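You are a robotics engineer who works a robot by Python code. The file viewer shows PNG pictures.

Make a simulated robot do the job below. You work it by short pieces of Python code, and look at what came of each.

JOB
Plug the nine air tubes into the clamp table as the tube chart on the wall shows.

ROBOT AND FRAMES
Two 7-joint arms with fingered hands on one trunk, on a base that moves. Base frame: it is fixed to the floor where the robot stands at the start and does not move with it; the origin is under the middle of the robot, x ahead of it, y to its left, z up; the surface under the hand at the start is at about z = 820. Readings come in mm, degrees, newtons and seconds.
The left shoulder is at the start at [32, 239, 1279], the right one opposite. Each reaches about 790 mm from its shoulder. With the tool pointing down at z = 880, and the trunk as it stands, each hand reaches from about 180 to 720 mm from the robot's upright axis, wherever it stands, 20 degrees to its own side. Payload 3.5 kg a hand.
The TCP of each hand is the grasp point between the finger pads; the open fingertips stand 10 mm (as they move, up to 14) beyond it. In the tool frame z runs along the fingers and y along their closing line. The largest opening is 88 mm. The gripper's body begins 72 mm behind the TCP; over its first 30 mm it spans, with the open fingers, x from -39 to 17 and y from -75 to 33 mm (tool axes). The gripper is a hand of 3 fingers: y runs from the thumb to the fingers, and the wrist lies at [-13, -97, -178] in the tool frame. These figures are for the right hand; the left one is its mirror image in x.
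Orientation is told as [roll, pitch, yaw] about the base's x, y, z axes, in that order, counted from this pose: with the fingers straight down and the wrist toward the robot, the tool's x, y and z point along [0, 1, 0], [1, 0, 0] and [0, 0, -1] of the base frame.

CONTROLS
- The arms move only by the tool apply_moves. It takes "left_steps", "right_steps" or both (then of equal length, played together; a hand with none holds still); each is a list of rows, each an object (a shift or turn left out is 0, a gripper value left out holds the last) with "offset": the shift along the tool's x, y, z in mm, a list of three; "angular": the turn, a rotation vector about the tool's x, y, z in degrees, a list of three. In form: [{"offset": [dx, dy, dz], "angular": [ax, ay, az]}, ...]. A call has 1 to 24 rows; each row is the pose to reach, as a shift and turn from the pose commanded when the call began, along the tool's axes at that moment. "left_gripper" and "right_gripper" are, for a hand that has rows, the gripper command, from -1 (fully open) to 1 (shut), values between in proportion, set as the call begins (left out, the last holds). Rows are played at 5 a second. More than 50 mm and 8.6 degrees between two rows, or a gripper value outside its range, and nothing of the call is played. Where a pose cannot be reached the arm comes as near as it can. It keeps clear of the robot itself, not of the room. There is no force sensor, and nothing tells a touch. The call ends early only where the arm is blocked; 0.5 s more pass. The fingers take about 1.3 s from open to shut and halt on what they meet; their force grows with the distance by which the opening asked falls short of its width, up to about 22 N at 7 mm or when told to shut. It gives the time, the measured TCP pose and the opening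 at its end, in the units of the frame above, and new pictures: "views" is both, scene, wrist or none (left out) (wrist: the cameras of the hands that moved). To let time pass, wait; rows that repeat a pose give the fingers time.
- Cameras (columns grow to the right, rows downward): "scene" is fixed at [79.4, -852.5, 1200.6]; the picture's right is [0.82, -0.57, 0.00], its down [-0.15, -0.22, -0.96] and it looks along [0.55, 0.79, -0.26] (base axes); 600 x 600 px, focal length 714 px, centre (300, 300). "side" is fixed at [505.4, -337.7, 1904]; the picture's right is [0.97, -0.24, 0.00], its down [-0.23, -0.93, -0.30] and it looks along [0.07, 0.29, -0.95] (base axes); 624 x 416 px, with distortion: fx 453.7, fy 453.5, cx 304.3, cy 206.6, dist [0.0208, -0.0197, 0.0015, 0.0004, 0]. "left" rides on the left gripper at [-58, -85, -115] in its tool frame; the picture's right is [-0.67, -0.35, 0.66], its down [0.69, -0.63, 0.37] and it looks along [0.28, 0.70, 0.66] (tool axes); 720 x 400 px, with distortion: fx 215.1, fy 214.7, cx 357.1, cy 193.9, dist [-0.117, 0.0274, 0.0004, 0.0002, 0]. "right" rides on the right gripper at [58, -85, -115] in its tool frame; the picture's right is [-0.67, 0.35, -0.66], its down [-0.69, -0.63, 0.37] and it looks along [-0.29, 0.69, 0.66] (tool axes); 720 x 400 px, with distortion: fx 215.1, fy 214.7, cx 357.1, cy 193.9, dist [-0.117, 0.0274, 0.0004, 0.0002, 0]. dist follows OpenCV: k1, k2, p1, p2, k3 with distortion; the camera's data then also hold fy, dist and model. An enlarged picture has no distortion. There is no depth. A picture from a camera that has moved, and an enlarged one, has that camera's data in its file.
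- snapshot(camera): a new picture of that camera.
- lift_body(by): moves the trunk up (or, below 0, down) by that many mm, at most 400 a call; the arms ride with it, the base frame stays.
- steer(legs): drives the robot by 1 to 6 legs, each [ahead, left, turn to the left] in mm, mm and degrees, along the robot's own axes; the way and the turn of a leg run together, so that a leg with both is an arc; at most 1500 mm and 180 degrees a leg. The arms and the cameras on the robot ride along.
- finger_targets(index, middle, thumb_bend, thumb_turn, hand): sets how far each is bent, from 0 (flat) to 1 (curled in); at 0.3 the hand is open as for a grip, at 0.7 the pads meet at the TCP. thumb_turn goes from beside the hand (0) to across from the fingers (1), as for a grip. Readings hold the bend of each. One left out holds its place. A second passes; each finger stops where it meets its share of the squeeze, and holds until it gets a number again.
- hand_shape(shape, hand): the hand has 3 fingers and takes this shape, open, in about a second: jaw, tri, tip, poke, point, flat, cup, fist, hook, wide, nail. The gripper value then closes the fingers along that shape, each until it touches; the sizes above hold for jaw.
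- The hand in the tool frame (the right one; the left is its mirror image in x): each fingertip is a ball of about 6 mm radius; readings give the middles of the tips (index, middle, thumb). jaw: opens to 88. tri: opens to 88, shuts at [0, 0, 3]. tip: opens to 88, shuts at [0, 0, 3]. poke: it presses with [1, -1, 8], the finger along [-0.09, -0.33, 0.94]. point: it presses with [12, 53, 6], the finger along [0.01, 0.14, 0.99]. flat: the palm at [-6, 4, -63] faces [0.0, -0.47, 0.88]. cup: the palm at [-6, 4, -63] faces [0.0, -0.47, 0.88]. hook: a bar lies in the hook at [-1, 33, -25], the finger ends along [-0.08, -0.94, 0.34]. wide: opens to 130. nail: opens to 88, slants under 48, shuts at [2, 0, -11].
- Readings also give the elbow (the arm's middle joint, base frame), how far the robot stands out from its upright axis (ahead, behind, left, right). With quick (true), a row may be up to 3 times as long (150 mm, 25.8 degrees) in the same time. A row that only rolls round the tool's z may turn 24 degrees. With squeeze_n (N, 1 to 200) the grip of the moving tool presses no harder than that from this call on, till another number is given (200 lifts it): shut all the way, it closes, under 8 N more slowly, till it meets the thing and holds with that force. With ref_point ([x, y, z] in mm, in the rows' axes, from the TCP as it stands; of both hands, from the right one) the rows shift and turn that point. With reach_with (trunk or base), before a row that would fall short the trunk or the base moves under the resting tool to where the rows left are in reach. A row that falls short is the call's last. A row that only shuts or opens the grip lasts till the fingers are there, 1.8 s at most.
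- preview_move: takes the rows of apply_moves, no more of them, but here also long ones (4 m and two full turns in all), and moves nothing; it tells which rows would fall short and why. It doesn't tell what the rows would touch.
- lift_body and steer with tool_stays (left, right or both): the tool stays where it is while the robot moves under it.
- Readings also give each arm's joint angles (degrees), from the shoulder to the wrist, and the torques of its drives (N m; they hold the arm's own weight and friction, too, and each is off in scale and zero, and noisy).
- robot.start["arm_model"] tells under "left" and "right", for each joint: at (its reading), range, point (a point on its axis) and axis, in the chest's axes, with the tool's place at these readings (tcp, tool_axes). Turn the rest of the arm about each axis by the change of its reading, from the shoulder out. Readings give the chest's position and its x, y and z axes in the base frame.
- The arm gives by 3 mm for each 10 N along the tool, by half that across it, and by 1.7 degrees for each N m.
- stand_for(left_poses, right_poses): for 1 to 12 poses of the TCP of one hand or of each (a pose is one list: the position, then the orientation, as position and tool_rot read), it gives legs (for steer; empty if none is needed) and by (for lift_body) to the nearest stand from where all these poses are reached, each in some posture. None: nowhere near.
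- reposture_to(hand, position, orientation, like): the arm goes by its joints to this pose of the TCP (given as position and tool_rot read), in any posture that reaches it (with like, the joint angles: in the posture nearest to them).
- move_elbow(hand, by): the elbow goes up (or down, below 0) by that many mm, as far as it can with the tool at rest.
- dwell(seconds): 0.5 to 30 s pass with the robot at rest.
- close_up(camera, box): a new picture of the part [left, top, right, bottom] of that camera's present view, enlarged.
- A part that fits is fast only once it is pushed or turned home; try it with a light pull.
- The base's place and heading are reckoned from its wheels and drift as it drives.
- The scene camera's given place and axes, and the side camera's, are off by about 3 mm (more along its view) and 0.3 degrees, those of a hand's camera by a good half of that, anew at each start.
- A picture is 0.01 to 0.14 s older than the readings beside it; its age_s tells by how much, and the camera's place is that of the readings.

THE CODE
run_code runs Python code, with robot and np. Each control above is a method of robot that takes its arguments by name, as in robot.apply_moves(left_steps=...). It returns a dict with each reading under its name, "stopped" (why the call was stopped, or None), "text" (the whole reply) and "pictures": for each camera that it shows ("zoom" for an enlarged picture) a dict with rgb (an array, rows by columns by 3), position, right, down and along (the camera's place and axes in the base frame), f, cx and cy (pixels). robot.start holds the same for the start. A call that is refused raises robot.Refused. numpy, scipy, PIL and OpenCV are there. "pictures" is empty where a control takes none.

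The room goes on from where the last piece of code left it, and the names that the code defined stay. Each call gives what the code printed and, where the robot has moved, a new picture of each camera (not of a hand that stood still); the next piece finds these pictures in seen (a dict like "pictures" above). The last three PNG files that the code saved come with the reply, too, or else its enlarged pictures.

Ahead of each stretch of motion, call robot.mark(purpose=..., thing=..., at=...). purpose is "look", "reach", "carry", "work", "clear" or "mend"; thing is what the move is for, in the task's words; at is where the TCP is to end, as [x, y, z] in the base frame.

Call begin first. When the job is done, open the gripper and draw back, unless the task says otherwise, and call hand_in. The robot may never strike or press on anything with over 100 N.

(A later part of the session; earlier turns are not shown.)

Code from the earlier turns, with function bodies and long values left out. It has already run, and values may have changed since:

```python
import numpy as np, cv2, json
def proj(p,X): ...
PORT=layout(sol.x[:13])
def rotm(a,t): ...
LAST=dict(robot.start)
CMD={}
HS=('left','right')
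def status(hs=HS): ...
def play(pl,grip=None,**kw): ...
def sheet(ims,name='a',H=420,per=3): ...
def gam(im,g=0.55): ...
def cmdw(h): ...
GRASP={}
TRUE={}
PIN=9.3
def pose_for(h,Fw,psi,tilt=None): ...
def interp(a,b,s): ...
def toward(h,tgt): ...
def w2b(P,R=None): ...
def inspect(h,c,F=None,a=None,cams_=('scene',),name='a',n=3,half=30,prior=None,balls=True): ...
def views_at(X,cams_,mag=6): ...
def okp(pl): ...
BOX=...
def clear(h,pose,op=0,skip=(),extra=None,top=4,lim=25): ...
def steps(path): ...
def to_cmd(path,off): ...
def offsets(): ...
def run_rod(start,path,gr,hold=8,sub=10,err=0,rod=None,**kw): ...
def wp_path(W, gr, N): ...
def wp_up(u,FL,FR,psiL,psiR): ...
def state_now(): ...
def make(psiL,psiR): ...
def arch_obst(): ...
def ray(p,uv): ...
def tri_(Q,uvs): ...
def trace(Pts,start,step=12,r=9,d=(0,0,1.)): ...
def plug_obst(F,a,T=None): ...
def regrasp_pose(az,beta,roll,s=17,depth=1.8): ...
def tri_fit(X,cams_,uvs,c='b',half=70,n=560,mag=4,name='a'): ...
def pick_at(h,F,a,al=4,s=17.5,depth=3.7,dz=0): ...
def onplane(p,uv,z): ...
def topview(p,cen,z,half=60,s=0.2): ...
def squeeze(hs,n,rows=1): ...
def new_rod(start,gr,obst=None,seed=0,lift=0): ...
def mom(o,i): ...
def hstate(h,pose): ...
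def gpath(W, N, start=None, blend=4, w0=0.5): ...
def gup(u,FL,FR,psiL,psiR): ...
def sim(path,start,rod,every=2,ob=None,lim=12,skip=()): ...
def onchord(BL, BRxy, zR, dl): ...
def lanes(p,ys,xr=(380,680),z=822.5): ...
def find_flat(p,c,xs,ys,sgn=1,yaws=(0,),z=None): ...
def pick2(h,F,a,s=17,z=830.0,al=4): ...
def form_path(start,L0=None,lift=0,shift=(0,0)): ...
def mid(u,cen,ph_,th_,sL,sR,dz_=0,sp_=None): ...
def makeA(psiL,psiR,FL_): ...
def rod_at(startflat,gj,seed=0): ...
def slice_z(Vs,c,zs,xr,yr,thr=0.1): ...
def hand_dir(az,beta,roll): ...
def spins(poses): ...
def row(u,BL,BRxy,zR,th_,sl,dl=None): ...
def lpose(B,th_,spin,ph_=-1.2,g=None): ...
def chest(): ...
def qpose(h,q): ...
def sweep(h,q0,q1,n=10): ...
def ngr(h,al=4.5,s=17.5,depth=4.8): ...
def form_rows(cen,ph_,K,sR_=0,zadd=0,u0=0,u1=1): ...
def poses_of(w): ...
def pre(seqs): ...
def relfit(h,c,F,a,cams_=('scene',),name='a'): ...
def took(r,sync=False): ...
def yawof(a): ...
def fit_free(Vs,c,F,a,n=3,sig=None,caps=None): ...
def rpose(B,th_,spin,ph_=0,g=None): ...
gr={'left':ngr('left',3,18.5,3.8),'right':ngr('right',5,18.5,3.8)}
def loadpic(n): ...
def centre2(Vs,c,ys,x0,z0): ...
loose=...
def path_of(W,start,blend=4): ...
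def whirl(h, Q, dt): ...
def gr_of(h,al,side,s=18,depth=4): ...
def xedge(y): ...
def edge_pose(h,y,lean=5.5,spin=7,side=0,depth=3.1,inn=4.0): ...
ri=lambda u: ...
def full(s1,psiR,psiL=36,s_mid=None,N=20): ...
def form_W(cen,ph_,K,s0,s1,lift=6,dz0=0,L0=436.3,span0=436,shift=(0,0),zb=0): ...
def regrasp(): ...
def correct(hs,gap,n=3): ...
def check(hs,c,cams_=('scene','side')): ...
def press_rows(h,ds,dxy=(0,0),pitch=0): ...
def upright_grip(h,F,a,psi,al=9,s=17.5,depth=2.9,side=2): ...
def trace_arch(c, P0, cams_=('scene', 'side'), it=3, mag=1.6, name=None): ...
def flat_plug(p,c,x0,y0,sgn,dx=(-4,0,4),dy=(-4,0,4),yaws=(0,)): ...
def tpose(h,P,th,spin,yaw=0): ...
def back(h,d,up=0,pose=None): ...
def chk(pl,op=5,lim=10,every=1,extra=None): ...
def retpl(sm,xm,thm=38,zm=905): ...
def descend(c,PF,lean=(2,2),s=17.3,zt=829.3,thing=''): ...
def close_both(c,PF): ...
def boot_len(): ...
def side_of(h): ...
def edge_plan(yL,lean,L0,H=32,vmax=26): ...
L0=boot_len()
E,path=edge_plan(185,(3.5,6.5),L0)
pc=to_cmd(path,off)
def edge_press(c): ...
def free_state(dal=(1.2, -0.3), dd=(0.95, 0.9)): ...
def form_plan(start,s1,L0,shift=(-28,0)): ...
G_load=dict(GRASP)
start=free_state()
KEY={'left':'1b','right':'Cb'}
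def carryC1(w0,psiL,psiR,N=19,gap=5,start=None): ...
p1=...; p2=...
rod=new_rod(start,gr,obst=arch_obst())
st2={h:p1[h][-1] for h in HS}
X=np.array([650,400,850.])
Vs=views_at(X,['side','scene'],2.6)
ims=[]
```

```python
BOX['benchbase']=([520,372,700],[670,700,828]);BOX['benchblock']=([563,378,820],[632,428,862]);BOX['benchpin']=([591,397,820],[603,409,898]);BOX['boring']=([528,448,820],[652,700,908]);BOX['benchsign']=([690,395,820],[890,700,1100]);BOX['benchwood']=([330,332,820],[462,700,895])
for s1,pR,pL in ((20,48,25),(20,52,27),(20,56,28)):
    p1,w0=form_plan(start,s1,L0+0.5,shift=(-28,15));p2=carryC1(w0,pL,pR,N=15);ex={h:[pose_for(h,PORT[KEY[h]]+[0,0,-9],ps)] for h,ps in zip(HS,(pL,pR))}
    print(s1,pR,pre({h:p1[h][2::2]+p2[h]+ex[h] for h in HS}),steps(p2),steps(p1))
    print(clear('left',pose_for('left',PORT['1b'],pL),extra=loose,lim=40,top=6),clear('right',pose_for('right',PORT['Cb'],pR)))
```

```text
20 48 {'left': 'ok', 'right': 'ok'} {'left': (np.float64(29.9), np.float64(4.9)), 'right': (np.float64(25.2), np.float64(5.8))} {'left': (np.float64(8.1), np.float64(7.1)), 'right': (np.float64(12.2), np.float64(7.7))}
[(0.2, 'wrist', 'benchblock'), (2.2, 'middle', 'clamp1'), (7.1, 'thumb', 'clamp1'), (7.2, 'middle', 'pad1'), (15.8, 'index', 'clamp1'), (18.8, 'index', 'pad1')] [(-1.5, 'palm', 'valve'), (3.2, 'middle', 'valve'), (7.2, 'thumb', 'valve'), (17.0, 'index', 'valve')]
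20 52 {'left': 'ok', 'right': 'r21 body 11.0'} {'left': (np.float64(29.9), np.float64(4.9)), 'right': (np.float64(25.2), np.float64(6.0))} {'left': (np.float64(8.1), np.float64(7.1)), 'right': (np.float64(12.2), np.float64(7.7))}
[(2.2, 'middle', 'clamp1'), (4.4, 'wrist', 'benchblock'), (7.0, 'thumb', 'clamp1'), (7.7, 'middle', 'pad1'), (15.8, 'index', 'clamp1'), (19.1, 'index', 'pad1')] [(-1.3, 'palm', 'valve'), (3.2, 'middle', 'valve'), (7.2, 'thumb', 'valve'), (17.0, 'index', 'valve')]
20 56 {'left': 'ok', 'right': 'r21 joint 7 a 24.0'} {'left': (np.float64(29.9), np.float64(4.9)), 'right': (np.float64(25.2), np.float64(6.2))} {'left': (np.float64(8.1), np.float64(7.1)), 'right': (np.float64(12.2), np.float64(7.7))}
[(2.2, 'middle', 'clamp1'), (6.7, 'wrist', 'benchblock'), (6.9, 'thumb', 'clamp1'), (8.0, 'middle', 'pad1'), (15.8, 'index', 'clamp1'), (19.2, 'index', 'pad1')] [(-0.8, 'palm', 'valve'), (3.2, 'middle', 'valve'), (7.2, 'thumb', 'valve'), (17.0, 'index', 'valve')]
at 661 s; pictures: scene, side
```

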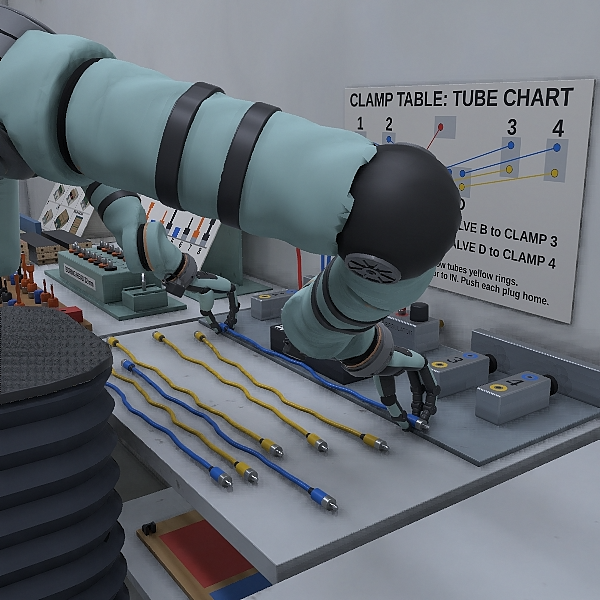

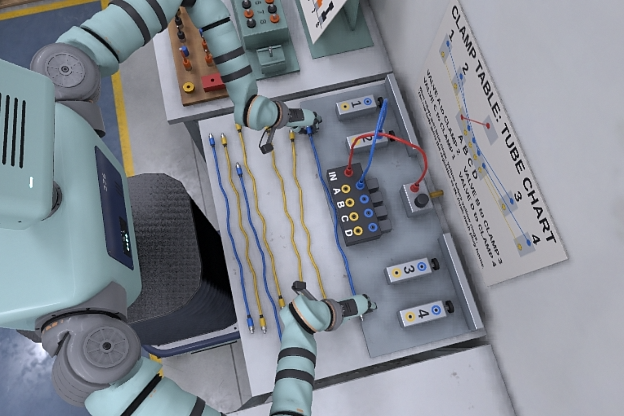

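```python
GRASP.update(G_load);Pl,Rl=cmdw('left');Pr,Rr=cmdw('right');Rl2=rotm([0,1,0],np.radians(-2.2))@Rl
robot.mark(purpose='mend',thing='right plug of the second blue tube: grip it a millimetre shallower',at=[float(v) for v in E['right'][0]])
play({'left':[w2b(Pl+[0,0,-0.2],interp((Pl,Rl),(Pl,Rl2),0.6)[1]),w2b(Pl+[0,0,-0.4],Rl2)],'right':[w2b(Pr+[0,0,3.5],Rr),w2b(Pr+[0,0,6.0],Rr)]})
play({'right':[w2b(Pr+[0,0,7],Rr),w2b(Pr+[0,0,7.6],Rr)]},grip={'right':0.62});status()
FL,aL=inspect('left','b',name='a');FR,aR=inspect('right','b',name='b')
```

```text
t 662.9 stopped None base [159.8, -41.2, -0.0] chest [155.3, -43.4, 1208.9]
  left [645.8, 186.4, 836.1] [3.7, -14.3, -0.7] open 7.6 q [72.3, 59.4, -108.3, 112.7, 21.6, -72.0, 134.5] elbow [437.0, 392.9, 1176.4] cmd [644.84 185.36 829.51] [  3.74 -13.7   -0.92]
  right [643.7, -282.8, 837.4] [-7.3, -11.5, 3.2] open 12.9 q [56.9, 62.6, -87.1, 113.0, 26.1, -71.9, 112.8] elbow [403.1, -502.9, 1136.4] cmd [ 644.51 -282.76  837.5 ] [ -7.1  -11.48   3.13]
  pnp left 2 d [-0.71 -0.08  0.05 -0.01 -0.   -0.01] rms 0.22
  left score 56/63 {'left': 28, 'scene': 35} off [-0.11 -0.14 -0.01  0.01] sd [0.45 0.69 0.33 0.16 0.12]
    F [645.66 203.28 833.65] a [-0.02 -1.    0.01] | s at TCP 17.5 yz [-1.44  1.46] alpha 4.1 side -0.3
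  pnp right 1 d [-0.01  1.04 -0.14 -0.01  0.    0.01] rms 0.14
  right score 49/55 {'right': 30, 'scene': 25} off [ 0.27 -0.24 -0.02  0.04] sd [0.43 0.43 0.32 0.29 0.21]
    F [ 645.1  -300.05  833.85] a [-0.01  1.    0.08] | s at TCP 17.5 yz [0.69 1.32] alpha 11.5 side 3.2
at 663 s; pictures: scene, right, side, a.png, b.png
```

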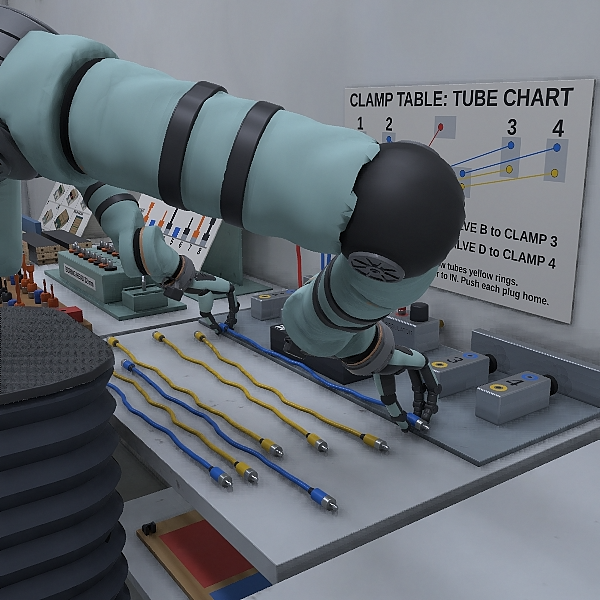

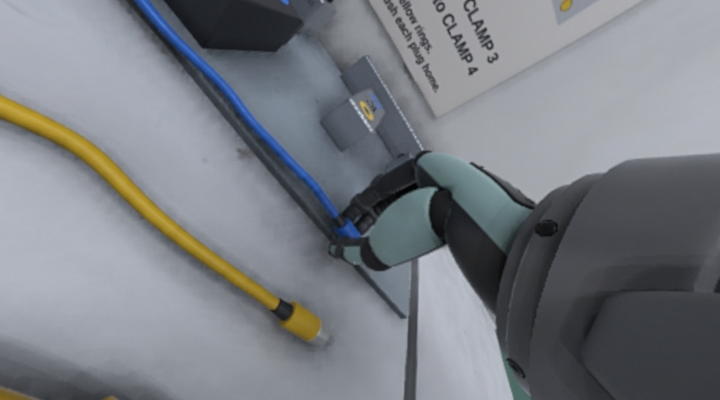

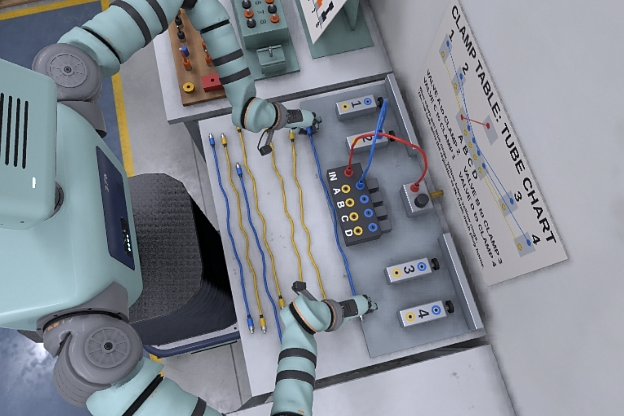

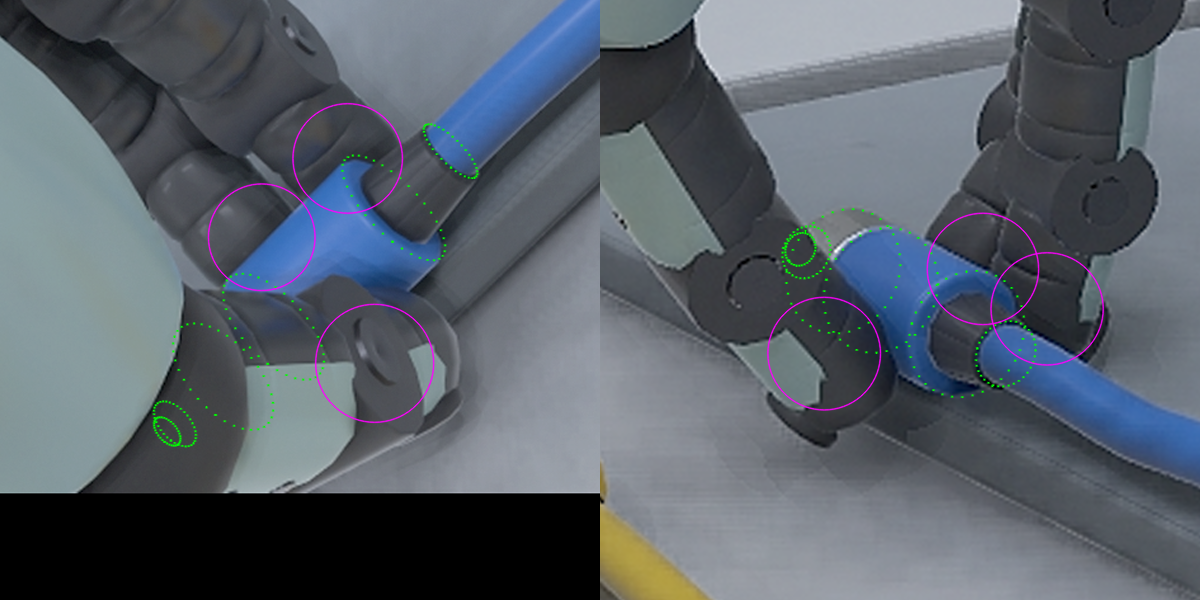

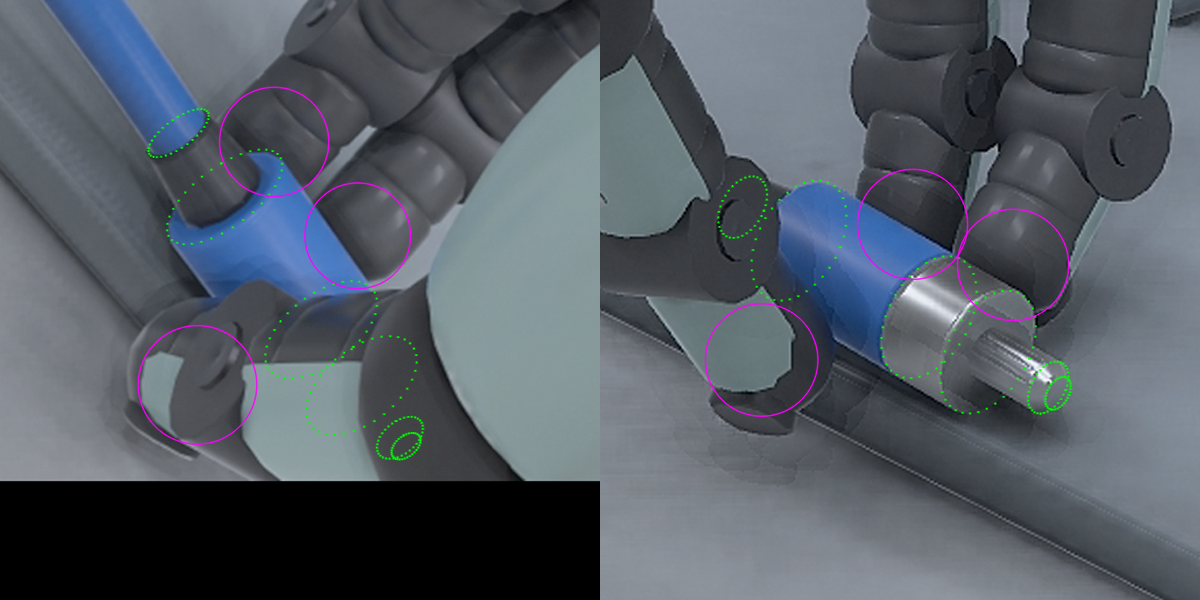

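```python
Pt,Rt=TRUE['right'];R2=rotm([1,0,0],np.radians(5.7))@Rt;P2=FR+17.6*aR-R2@[0,0.3,3.1];tg=toward('right',(P2,R2));print(Pt,P2,R2.T@aR)
play({'right':[w2b(*interp(cmdw('right'),tg,u)) for u in (0.6,1)]});FR,aR=inspect('right','b',FR,aR,name=None)
```

```text
[ 643.92 -282.5   836.46] [ 643.94 -282.47  838.29] [ 0.99  0.04 -0.1 ]
  pnp right 2 d [ 0.18  0.98  0.54  0.   -0.    0.02] rms 0.24
  right score 51/55 {'right': 30, 'scene': 25} off [-0.09  0.03  0.01 -0.01] sd [0.44 0.44 0.32 0.27 0.21]
    F [ 645.04 -300.03  833.85] a [-0.01  1.    0.08] | s at TCP 17.9 yz [-0.53  3.8 ] alpha 5.6 side 2.3
at 664 s; pictures: scene, right, side, 4604_zoom.png, 4606_zoom.png, 4607_zoom.png
```

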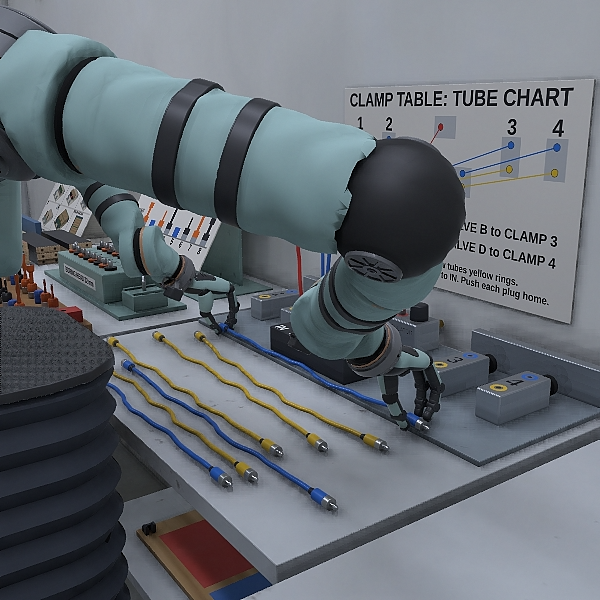

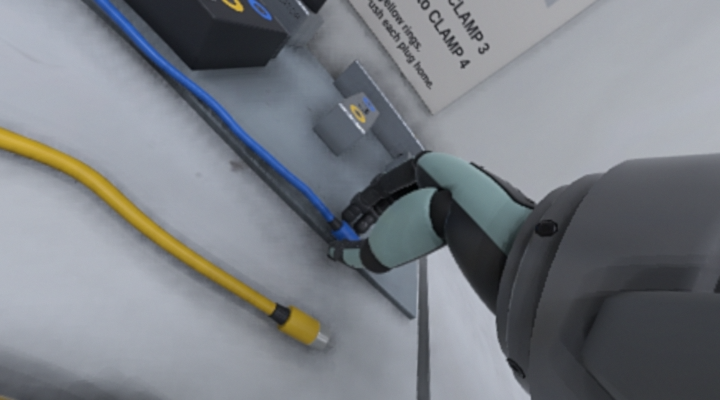

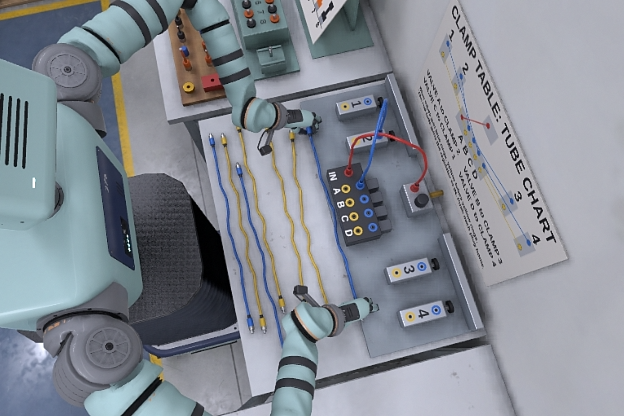

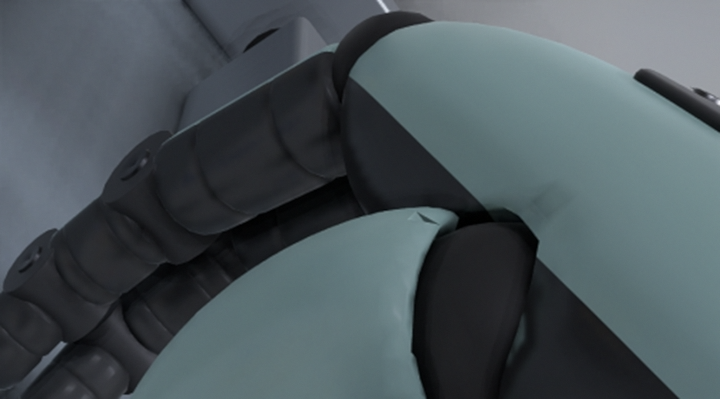

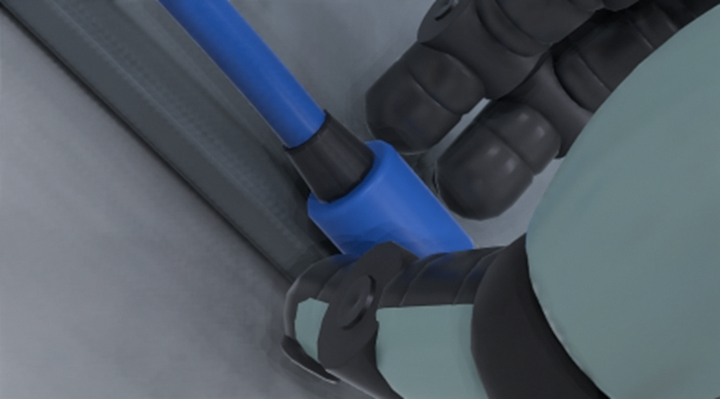

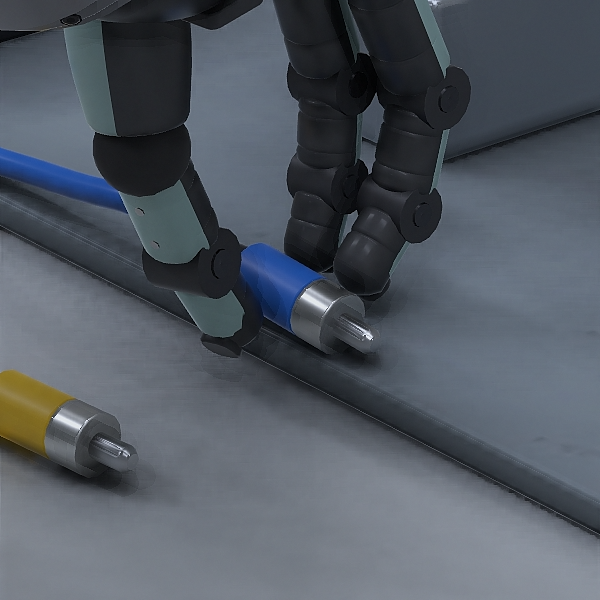

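```python
Pl,Rl=cmdw('left');Pr,Rr=cmdw('right')
play({'left':[w2b(Pl+[0,0,d],Rl) for d in (3.5,6.5,8.5)],'right':[w2b(Pr+[0,0,-1.0],Rr)]*3},grip={'right':1},squeeze_n=6);squeeze(HS,10)
FL,aL=inspect('left','b',name='a');FR,aR=inspect('right','b',FR,aR,name='b')
```

```text
squeeze 10 left open 6.7 tips [[-5.7, 7.4, 3.8], [10.1, 9.0, 2.9], [-0.6, -11.7, 2.2]] pos [644.4, 186.0, 837.7] [('left_bend', [0.67, 0.67, 0.65, 1.0])] time_s: 665.5
 squeeze 10 right open 9.2 tips [[4.6, 11.1, 2.2], [-8.9, 11.1, 3.4], [-0.1, -9.7, 1.7]] pos [644.9, -280.5, 838.3] [('right_bend', [0.66, 0.66, 0.67, 1.0])] time_s: 665.5
  pnp left 2 d [ 0.11  0.25  0.34 -0.03  0.    0.01] rms 0.2
  left score 54/61 {'left': 28, 'scene': 33} off [ 0.21  0.13  0.01 -0.03] sd [0.45 0.69 0.33 0.18 0.14]
    F [645.05 202.7  835.83] a [-0.02 -1.   -0.03] | s at TCP 17.0 yz [-1.77  2.1 ] alpha 2.1 side -0.9
  pnp right 2 d [-0.14 -0.31 -0.56 -0.    0.01  0.01] rms 0.33
  right score 46/50 {'right': 27, 'scene': 23} off [ 0.31 -0.25 -0.03  0.04] sd [0.45 0.48 0.33 0.43 0.32]
    F [ 646.12 -299.51  833.78] a [0.02 1.   0.05] | s at TCP 18.0 yz [1.04 2.49] alpha 3.8 side 3.6
at 666 s; pictures: scene, right, side, a.png, b.png
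```

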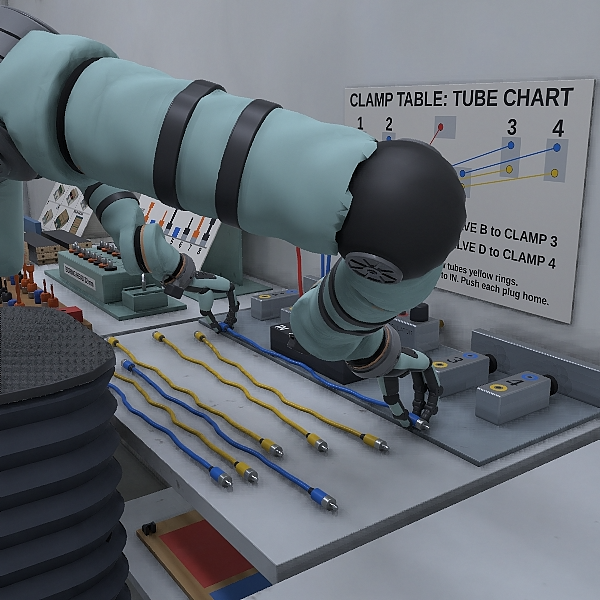

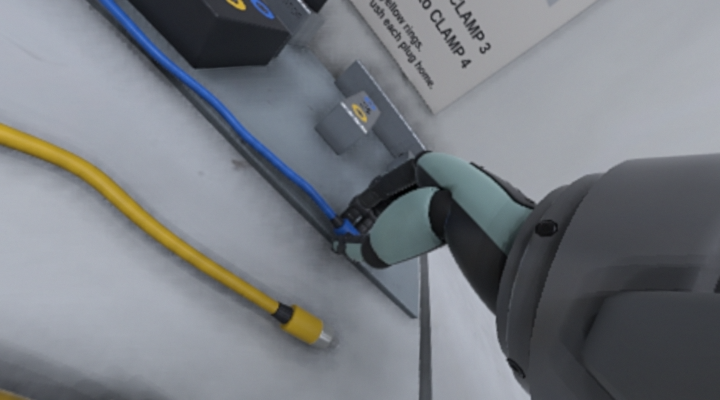

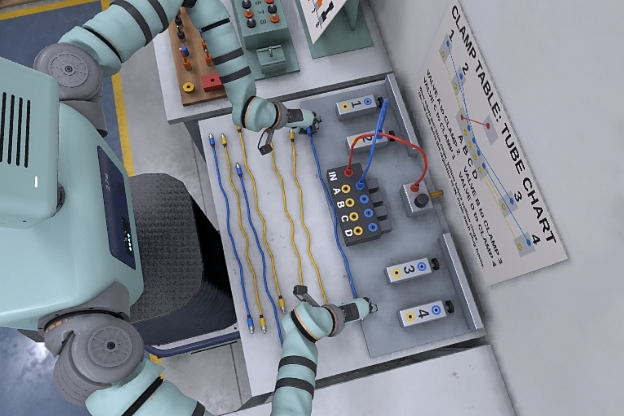

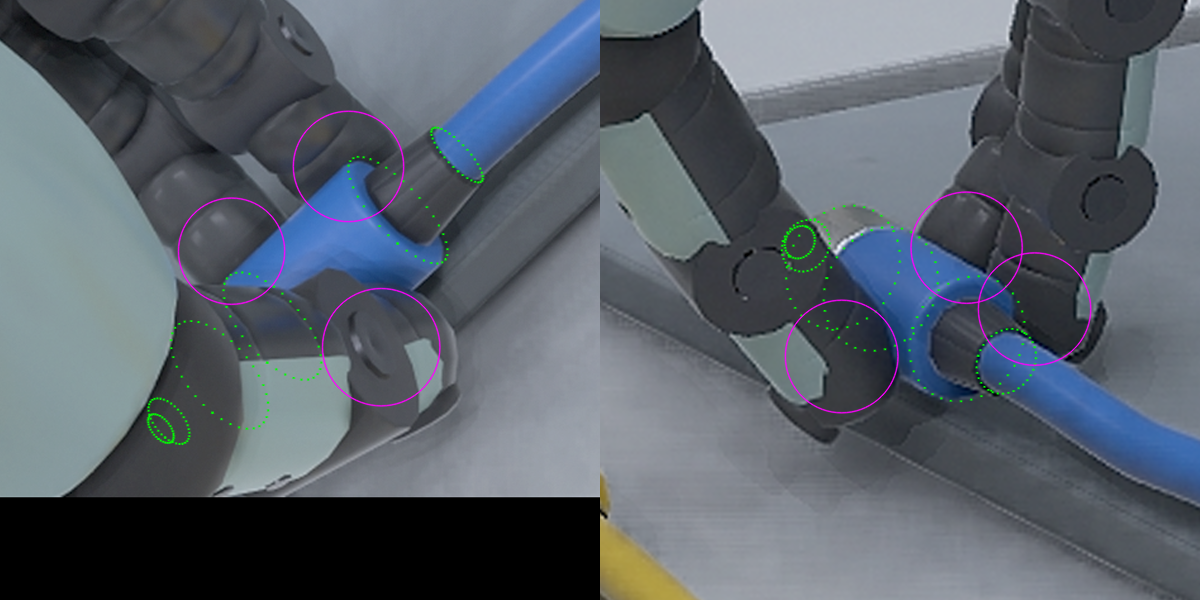

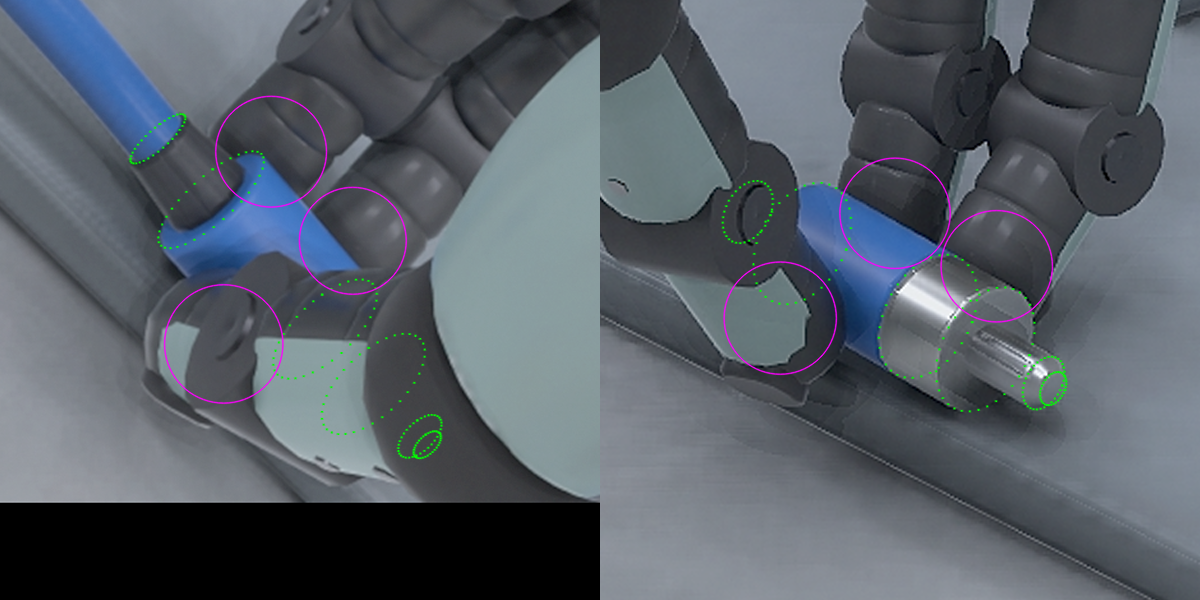

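```python
start,_=regrasp();print(spins(start));o=offsets();print({h:o[h][0] for h in HS})
p1,w0=form_plan(start,-12,L0+0.5,shift=(-28,15));p1={h:p1[h][1:] for h in HS}
off={'left':(np.array([0,-0.3,-0.3]),o['left'][1]),'right':(np.array([0.2,-1.3,0]),o['right'][1])}
pc=to_cmd(p1,off);print(steps({h:[CMD[h]]+pc[h] for h in HS}));p2=carryC1(w0,36,68);print(pre({h:p1[h][2::2]+p2[h] for h in HS}))
robot.mark(purpose='carry',thing='blue tube for valve C and clamp 1',at=[float(v) for v in p2['right'][-1][0]])
play(pc,squeeze_n=10);status()
FL,aL=inspect('left','b',name='a');FR,aR=inspect('right','b',name='b')
```

```text
([np.float64(13.920563083440989), np.float64(11.926316008221484)], np.float64(0.32776483709379023), np.float64(434.2843956458418))
{'left': array([ 0.23, -0.92, -0.25]), 'right': array([-0.05, -1.93,  0.93])}
{'left': (np.float64(8.1), np.float64(8.2)), 'right': (np.float64(12.1), np.float64(7.2))}
{'left': 'ok', 'right': 'ok'}
t 668.4 stopped None base [159.7, -41.2, -0.0] chest [156.5, -42.9, 1209.6]
  left [616.5, 166.9, 860.9] [-45.5, 7.2, -6.6] open 7.0 q [60.9, 72.0, -94.6, 99.6, -7.8, 7.2, 141.5] elbow [380.2, 444.8, 1176.4] cmd [617.33 164.79 859.24] [-45.38   7.3   -6.71]
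  right [618.8, -230.3, 860.0] [44.2, 5.6, 11.7] open 8.6 q [69.2, 69.0, -104.4, 98.8, 22.3, 9.3, 110.1] elbow [405.0, -511.6, 1191.6] cmd [ 617.94 -231.83  860.93] [44.5   5.65 11.93]
  pnp left 12 d [ 0.65 -0.07 -1.3   0.03  0.07 -0.11] rms 0.37
  left score 55/60 {'left': 28, 'scene': 32} off [ 0.01  0.02  0.01 -0.02] sd [0.17 0.19 0.19 0.11 0.12]
    F [616.83 177.13 845.81] a [-0.02 -0.7   0.71] | s at TCP 17.2 yz [-1.6   1.84] alpha 0.1 side -1.3
  pnp right 15 d [-1.03  0.61  1.44  0.05 -0.06  0.04] rms 0.39
  right score 48/50 {'right': 27, 'scene': 23} off [ 0.05 -0.   -0.06 -0.01] sd [0.3  0.34 0.33 0.23 0.32]
    F [ 619.19 -239.9   845.13] a [-0.02  0.67  0.75] | s at TCP 18.0 yz [1.34 3.19] alpha 4.7 side 2.7
at 668 s; pictures: scene, right, left, side, a.png, b.png
```

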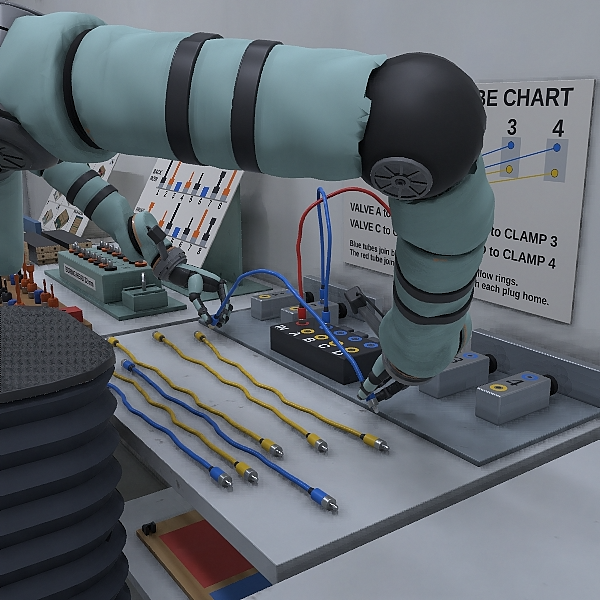

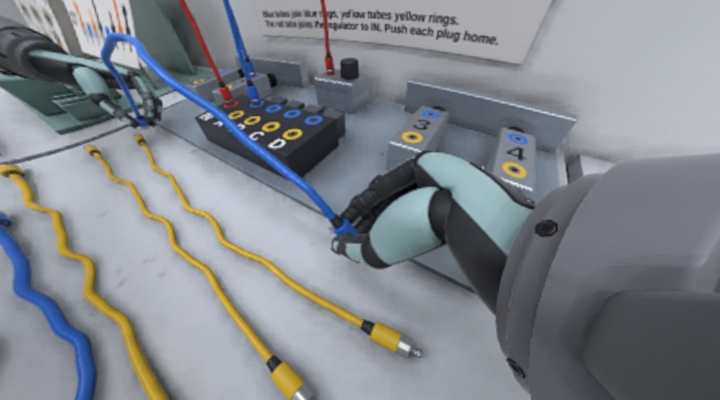

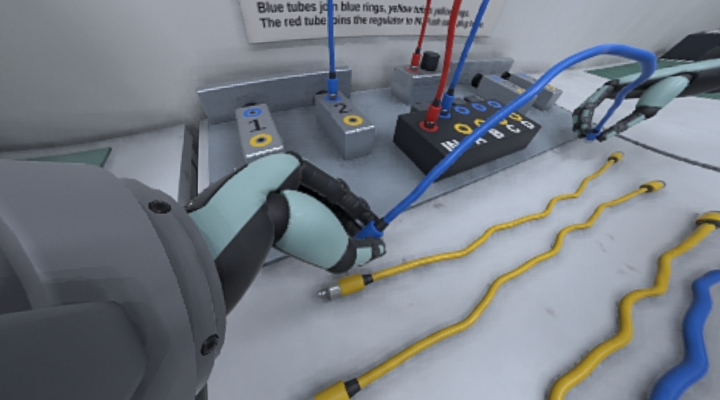

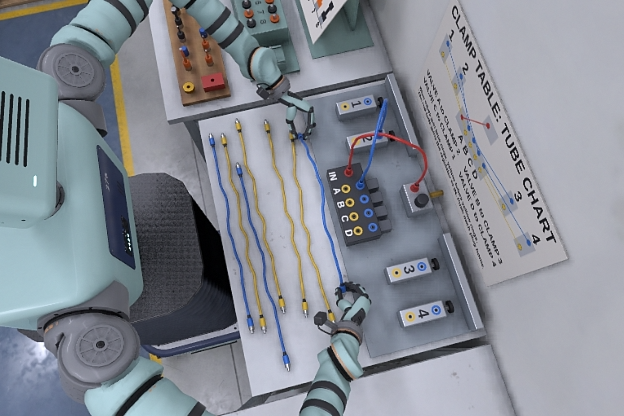

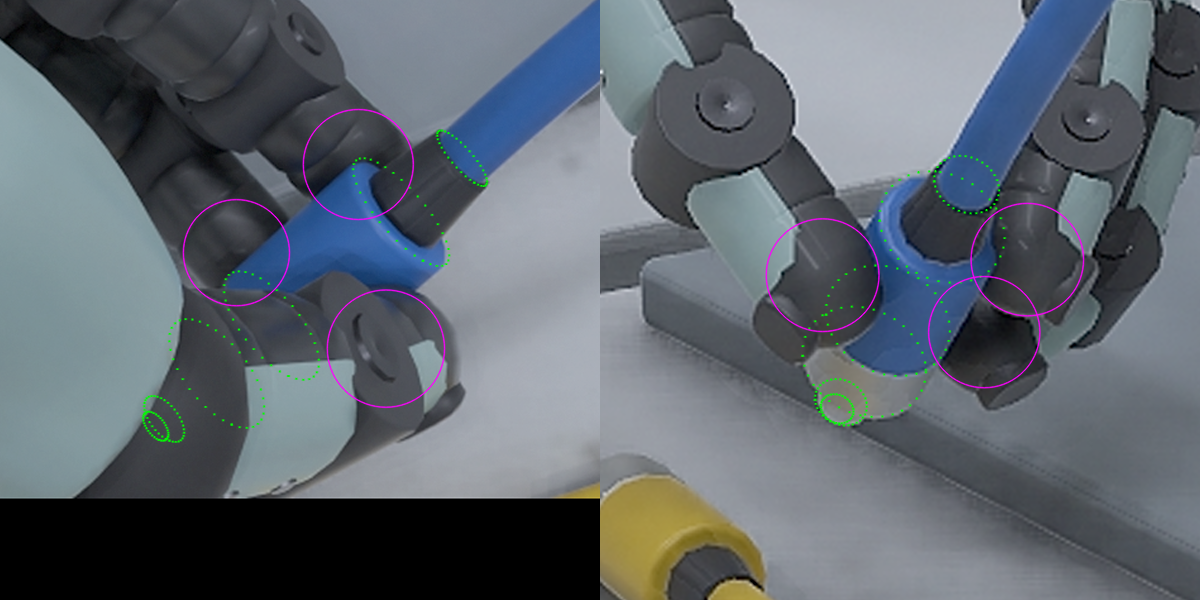

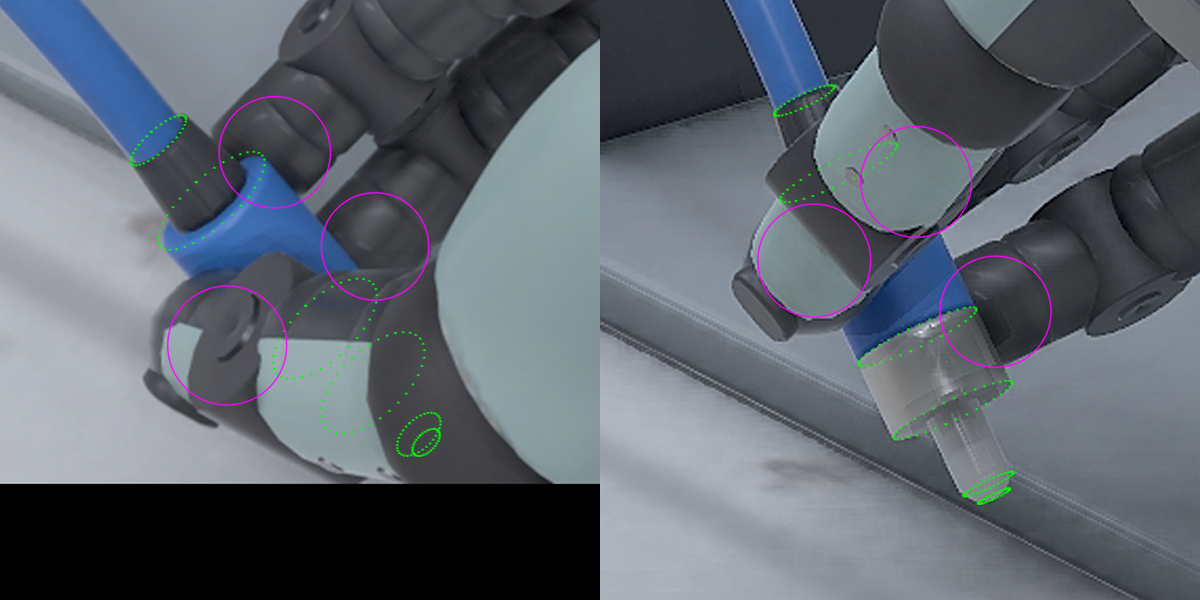

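```python
st2,w0=regrasp();print(np.round(w0,1));K=w0[9]-w0[10];PSI={'left':38,'right':68}
hv={h:PORT[KEY[h]]+[0,0,PIN+6] for h in HS}
W2=[w0,mid(0.22,[618,-8,915],-2,58,-7+K,-7,0,328),mid(0.48,[655,35,942],-8,67,20+K,20,0,300),mid(0.72,[715,62,945],-14,76,45+K,45,0,296),gup(0.9,hv['left']+[-7,0,9],hv['right']+[-6,0,9],PSI['left']-1,PSI['right']-1),gup(1,hv['left'],hv['right'],PSI['left'],PSI['right'])]
W2[4][7]=W2[4][8]=86
p2=gpath(W2,19,start=st2);o=offsets();off={'left':(np.array([0,-0.7,-0.5]),o['left'][1]),'right':(np.array([0.3,-2,0.]),o['right'][1])}
pc=to_cmd(p2,off);print(steps({h:[CMD[h]]+pc[h] for h in HS}),okp(pc)[1][:200])
rod=new_rod(st2,gr,obst=None,lift=20);o2=sim(p2,st2,rod,every=2,lim=20)
print(clear('left',pose_for('left',PORT['1b'],38),extra=loose),clear('right',pose_for('right',PORT['Cb'],68)))
```

```text
[   0.   616.3  153.3  870.   618.6 -217.2  870.5   45.4   48.2  -10.2  -12.1]
{'left': (np.float64(19.6), np.float64(6.0)), 'right': (np.float64(17.4), np.float64(8.7))} every row is in reach
1 L al -0.8 tw +0.9 sd +3.0 | R al -0.7 tw +0.8 sd -3.1 zmid 992 gap 107 [] []
3 L al +0.1 tw +0.7 sd +1.6 | R al +0.1 tw +0.6 sd -1.8 zmid 1033 gap 99 [] []
5 L al +0.6 tw +0.8 sd +1.0 | R al +0.6 tw +0.7 sd -1.2 zmid 1061 gap 94 [] []
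7 L al +0.1 tw +1.0 sd +0.8 | R al +0.1 tw +0.9 sd -1.0 zmid 1078 gap 78 [] []
9 L al -0.8 tw +1.0 sd +1.1 | R al -0.8 tw +1.0 sd -1.3 zmid 1085 gap 60 [] []
11 L al -1.9 tw +1.0 sd +2.1 | R al -1.9 tw +1.0 sd -2.3 zmid 1087 gap 38 [] []
13 L al -3.5 tw +0.6 sd +4.2 | R al -3.6 tw +0.5 sd -4.3 zmid 1083 gap 12 [] []
15 L al -5.3 tw +0.3 sd +6.8 | R al -5.5 tw +0.1 sd -6.8 zmid 1065 gap 3 [] []
17 L al -5.9 tw +0.1 sd +7.9 | R al -6.2 tw -0.1 sd -7.8 zmid 1051 gap 7 [(18.6, 'middle', 'clamp1')] [(17.2, 'palm', 'valve')]
21 L al -5.5 tw -0.1 sd +7.6 | R al -5.9 tw -0.3 sd -7.5 zmid 1048 gap 9 [(16.0, 'middle', 'clamp1')] [(14.2, 'palm', 'valve')]
[(0.9, 'middle', 'clamp1'), (4.7, 'thumb', 'clamp1'), (5.7, 'wrist', 'plate'), (7.0, 'wrist', 'table')] [(-0.7, 'palm', 'valve'), (2.5, 'middle', 'valve'), (6.7, 'thumb', 'valve'), (15.3, 'wrist', 'table')]
at 668 s; pictures: scene, side
```

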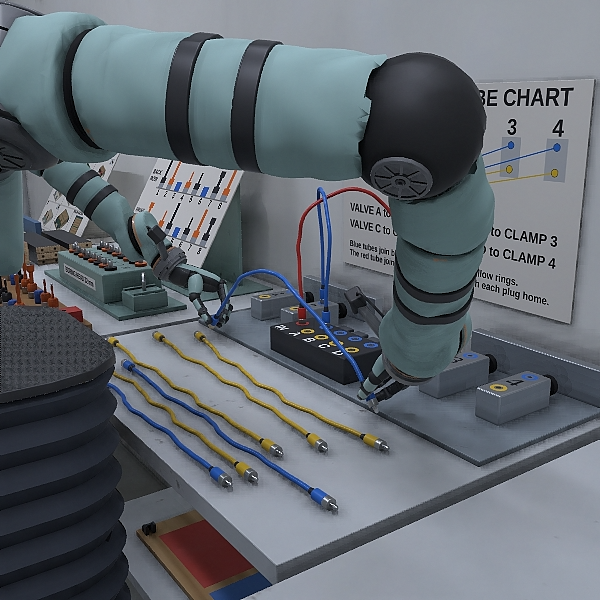

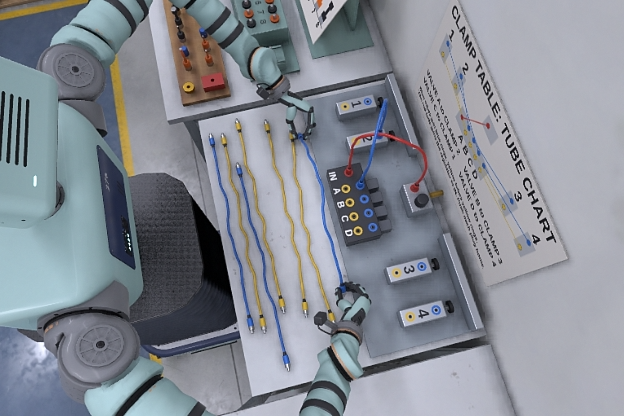

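```python
p2=gpath(W2,20,start=st2);pc=to_cmd(p2,off);print(steps({h:[CMD[h]]+pc[h] for h in HS}),okp(pc)[1][:200])
robot.mark(purpose='carry',thing='blue tube for valve C and clamp 1',at=[float(v) for v in p2['right'][-1][0]])
play(pc);status();st=check(HS,'b')
```

```text
{'left': (np.float64(18.4), np.float64(5.7)), 'right': (np.float64(16.5), np.float64(8.1))} every row is in reach
t 674.3 stopped None base [159.8, -41.2, -0.0] chest [157.2, -41.2, 1208.8]
  left [805.0, 218.5, 901.5] [-89.7, 1.6, 38.5] open 6.2 q [26.4, 29.3, -18.3, 64.1, 2.9, 12.7, 116.0] elbow [340.0, 325.4, 970.8] cmd [806.46 216.66 899.96] [-89.74   1.35  38.09]
  right [718.9, -73.7, 901.4] [85.4, -2.6, -67.7] open 8.5 q [61.2, 17.1, -95.0, 78.2, 115.3, 118.9, -17.2] elbow [463.7, -297.0, 1044.6] cmd [720.73 -74.82 901.5 ] [ 85.53  -2.69 -67.67]
  pnp left 2 d [-0.01  0.45 -0.5   0.03  0.01 -0.04] rms 0.29
  left score 7/7 {'left': 5, 'scene': 1, 'side': 1} off [ 0.  0.  0.  0. -0. -0.] sd [ 5.51  8.91 11.1   1.37  3.64]
    F [795.24 195.79 880.74] a [0.43 0.61 0.66] | s at TCP 29.8 yz [-1.1   4.01] alpha 12.7 side 44.3
   >> left 1b tip [-16.44 -23.83   7.05] tilt [24.5 35.2] open 6.2
  pnp right 8 d [ 0.67  1.43 -0.36 -0.07 -0.01  0.08] rms 0.3
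  right score 5/11 {'right': 0, 'scene': 11, 'side': 0} off [0. 0. 0. 0. 0. 0.] sd [12.12 14.8   5.54  0.3   0.91]
    F [713.54 -87.99 896.18] a [0.55 0.8  0.24] | s at TCP 17.9 yz [1.67 2.61] alpha -52.3 side -31.2
   >> right Cb tip [-16.3  -21.67  26.47] tilt [31.7 45.8] open 8.5
at 694 s; pictures: scene, right, left, side, a.png, b.png
```

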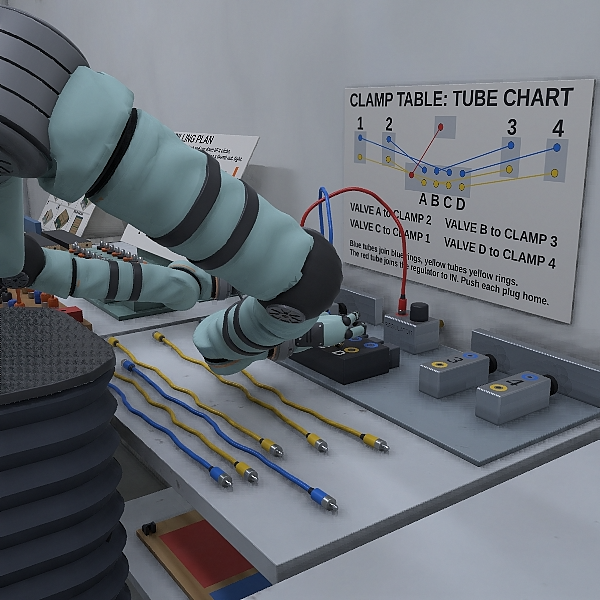

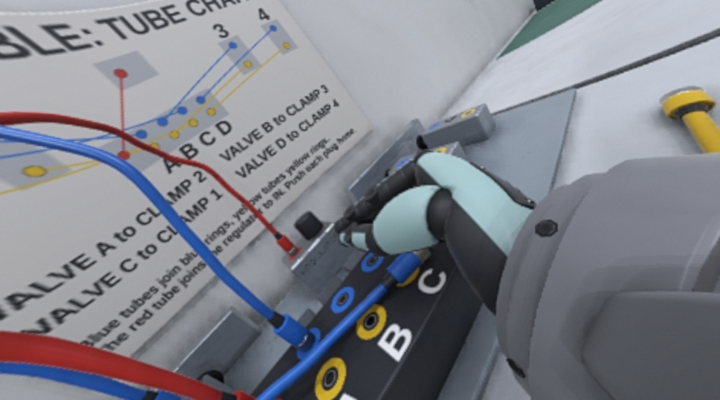

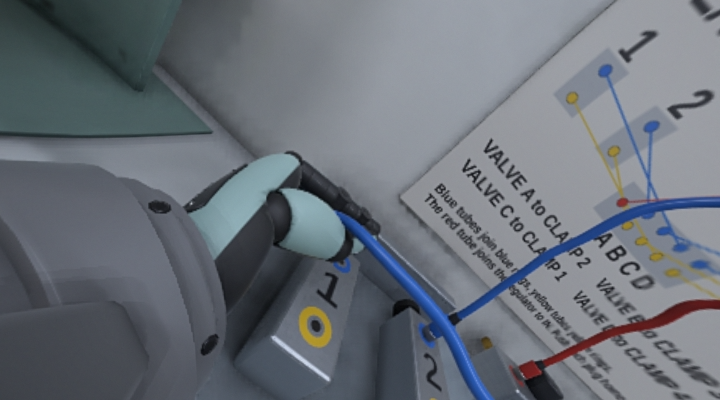

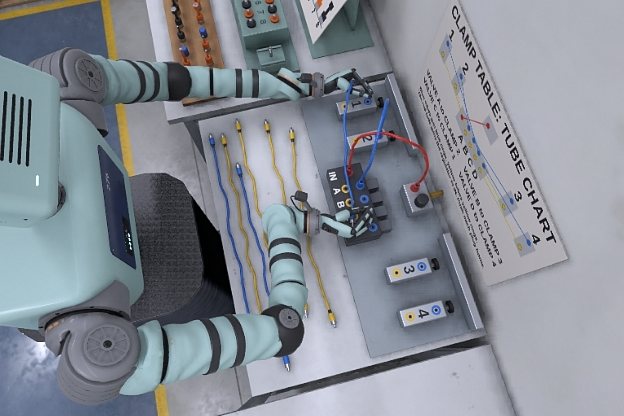

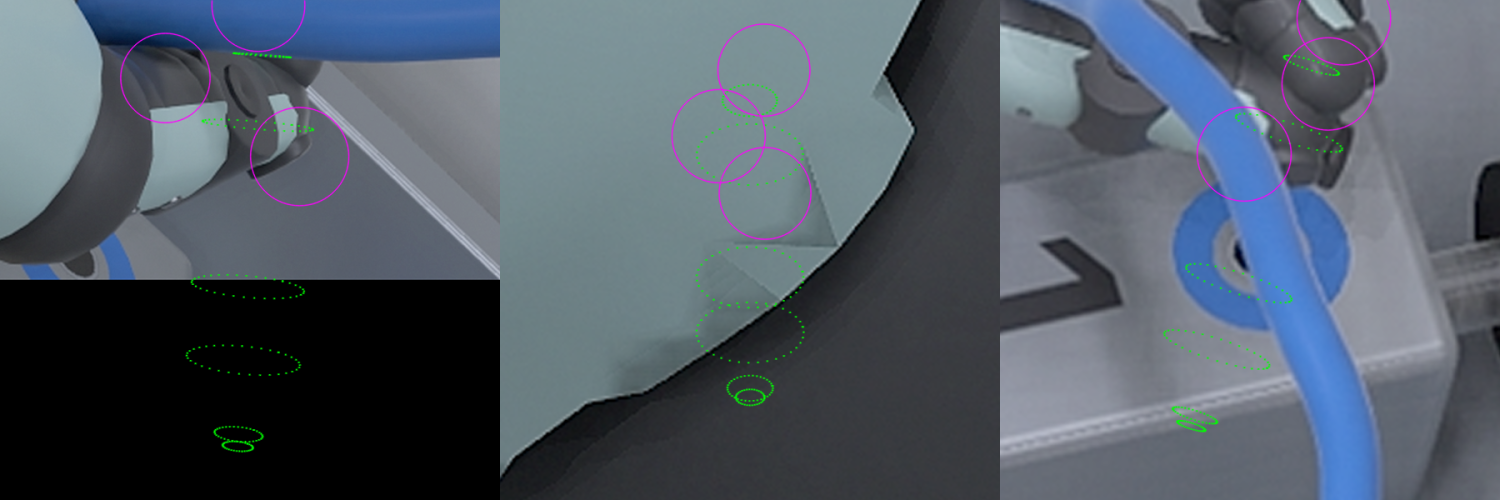

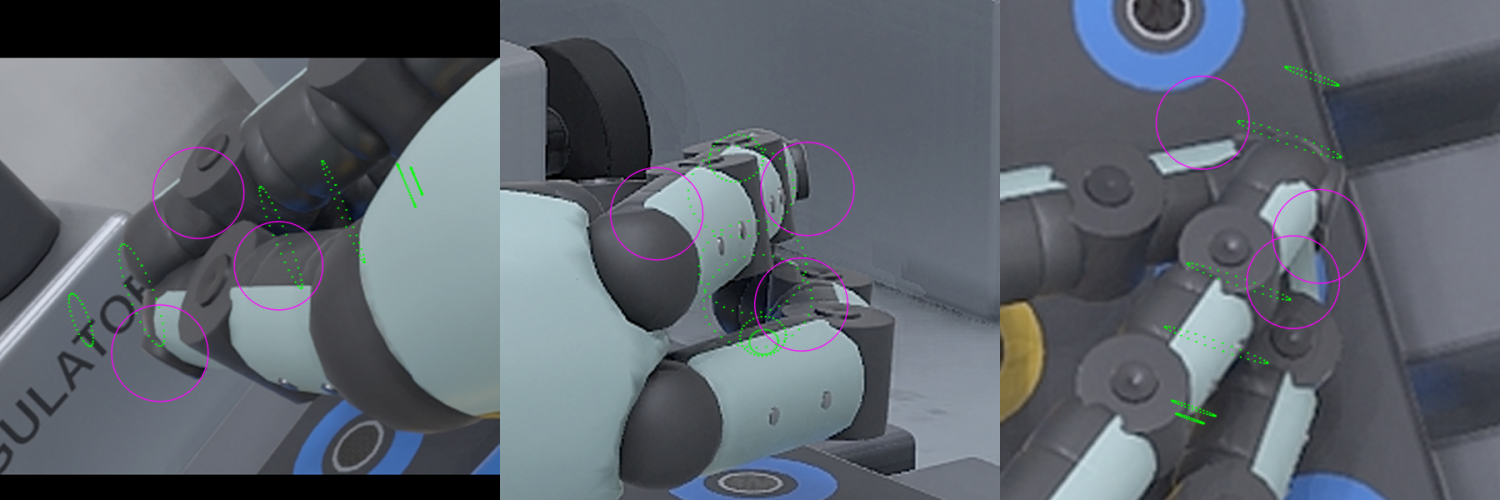

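```python
r=took(robot.dwell(seconds=0.5));status();print(LAST['left_fingertips'],LAST['right_fingertips'])
Vs=views_at(np.array([740,90,890.]),['side'],2.4)+views_at(np.array([790,225,890.]),['side'],6)+views_at(np.array([705,-20,875.]),['side'],6)
sheet([gam(v['rgb'],0.75) for v in Vs],'a',H=620,per=2)
```

```text
t 696.1 stopped None base [159.8, -41.2, -0.0] chest [157.3, -41.1, 1208.8]
  left [805.0, 218.5, 901.3] [-89.9, 1.6, 38.4] open 0.0 q [26.4, 29.2, -18.3, 64.0, 2.9, 12.8, 116.0] elbow [340.0, 325.4, 970.8] cmd [806.46 216.66 899.96] [-89.74   1.35  38.09]
  right [719.0, -73.7, 901.3] [85.4, -2.6, -67.7] open 0.0 q [61.2, 17.1, -94.9, 78.2, 115.3, 118.9, -17.1] elbow [463.7, -297.0, 1044.6] cmd [720.73 -74.82 901.5 ] [ 85.53  -2.69 -67.67]
[[-4.0, 1.7, 3.1], [10.1, -0.2, 2.9], [1.5, -3.0, 2.3]] [[5.7, 1.2, 2.2], [-9.1, 2.7, 3.6], [-1.7, -3.2, 1.9]]
at 698 s; pictures: scene, side, a.png
```

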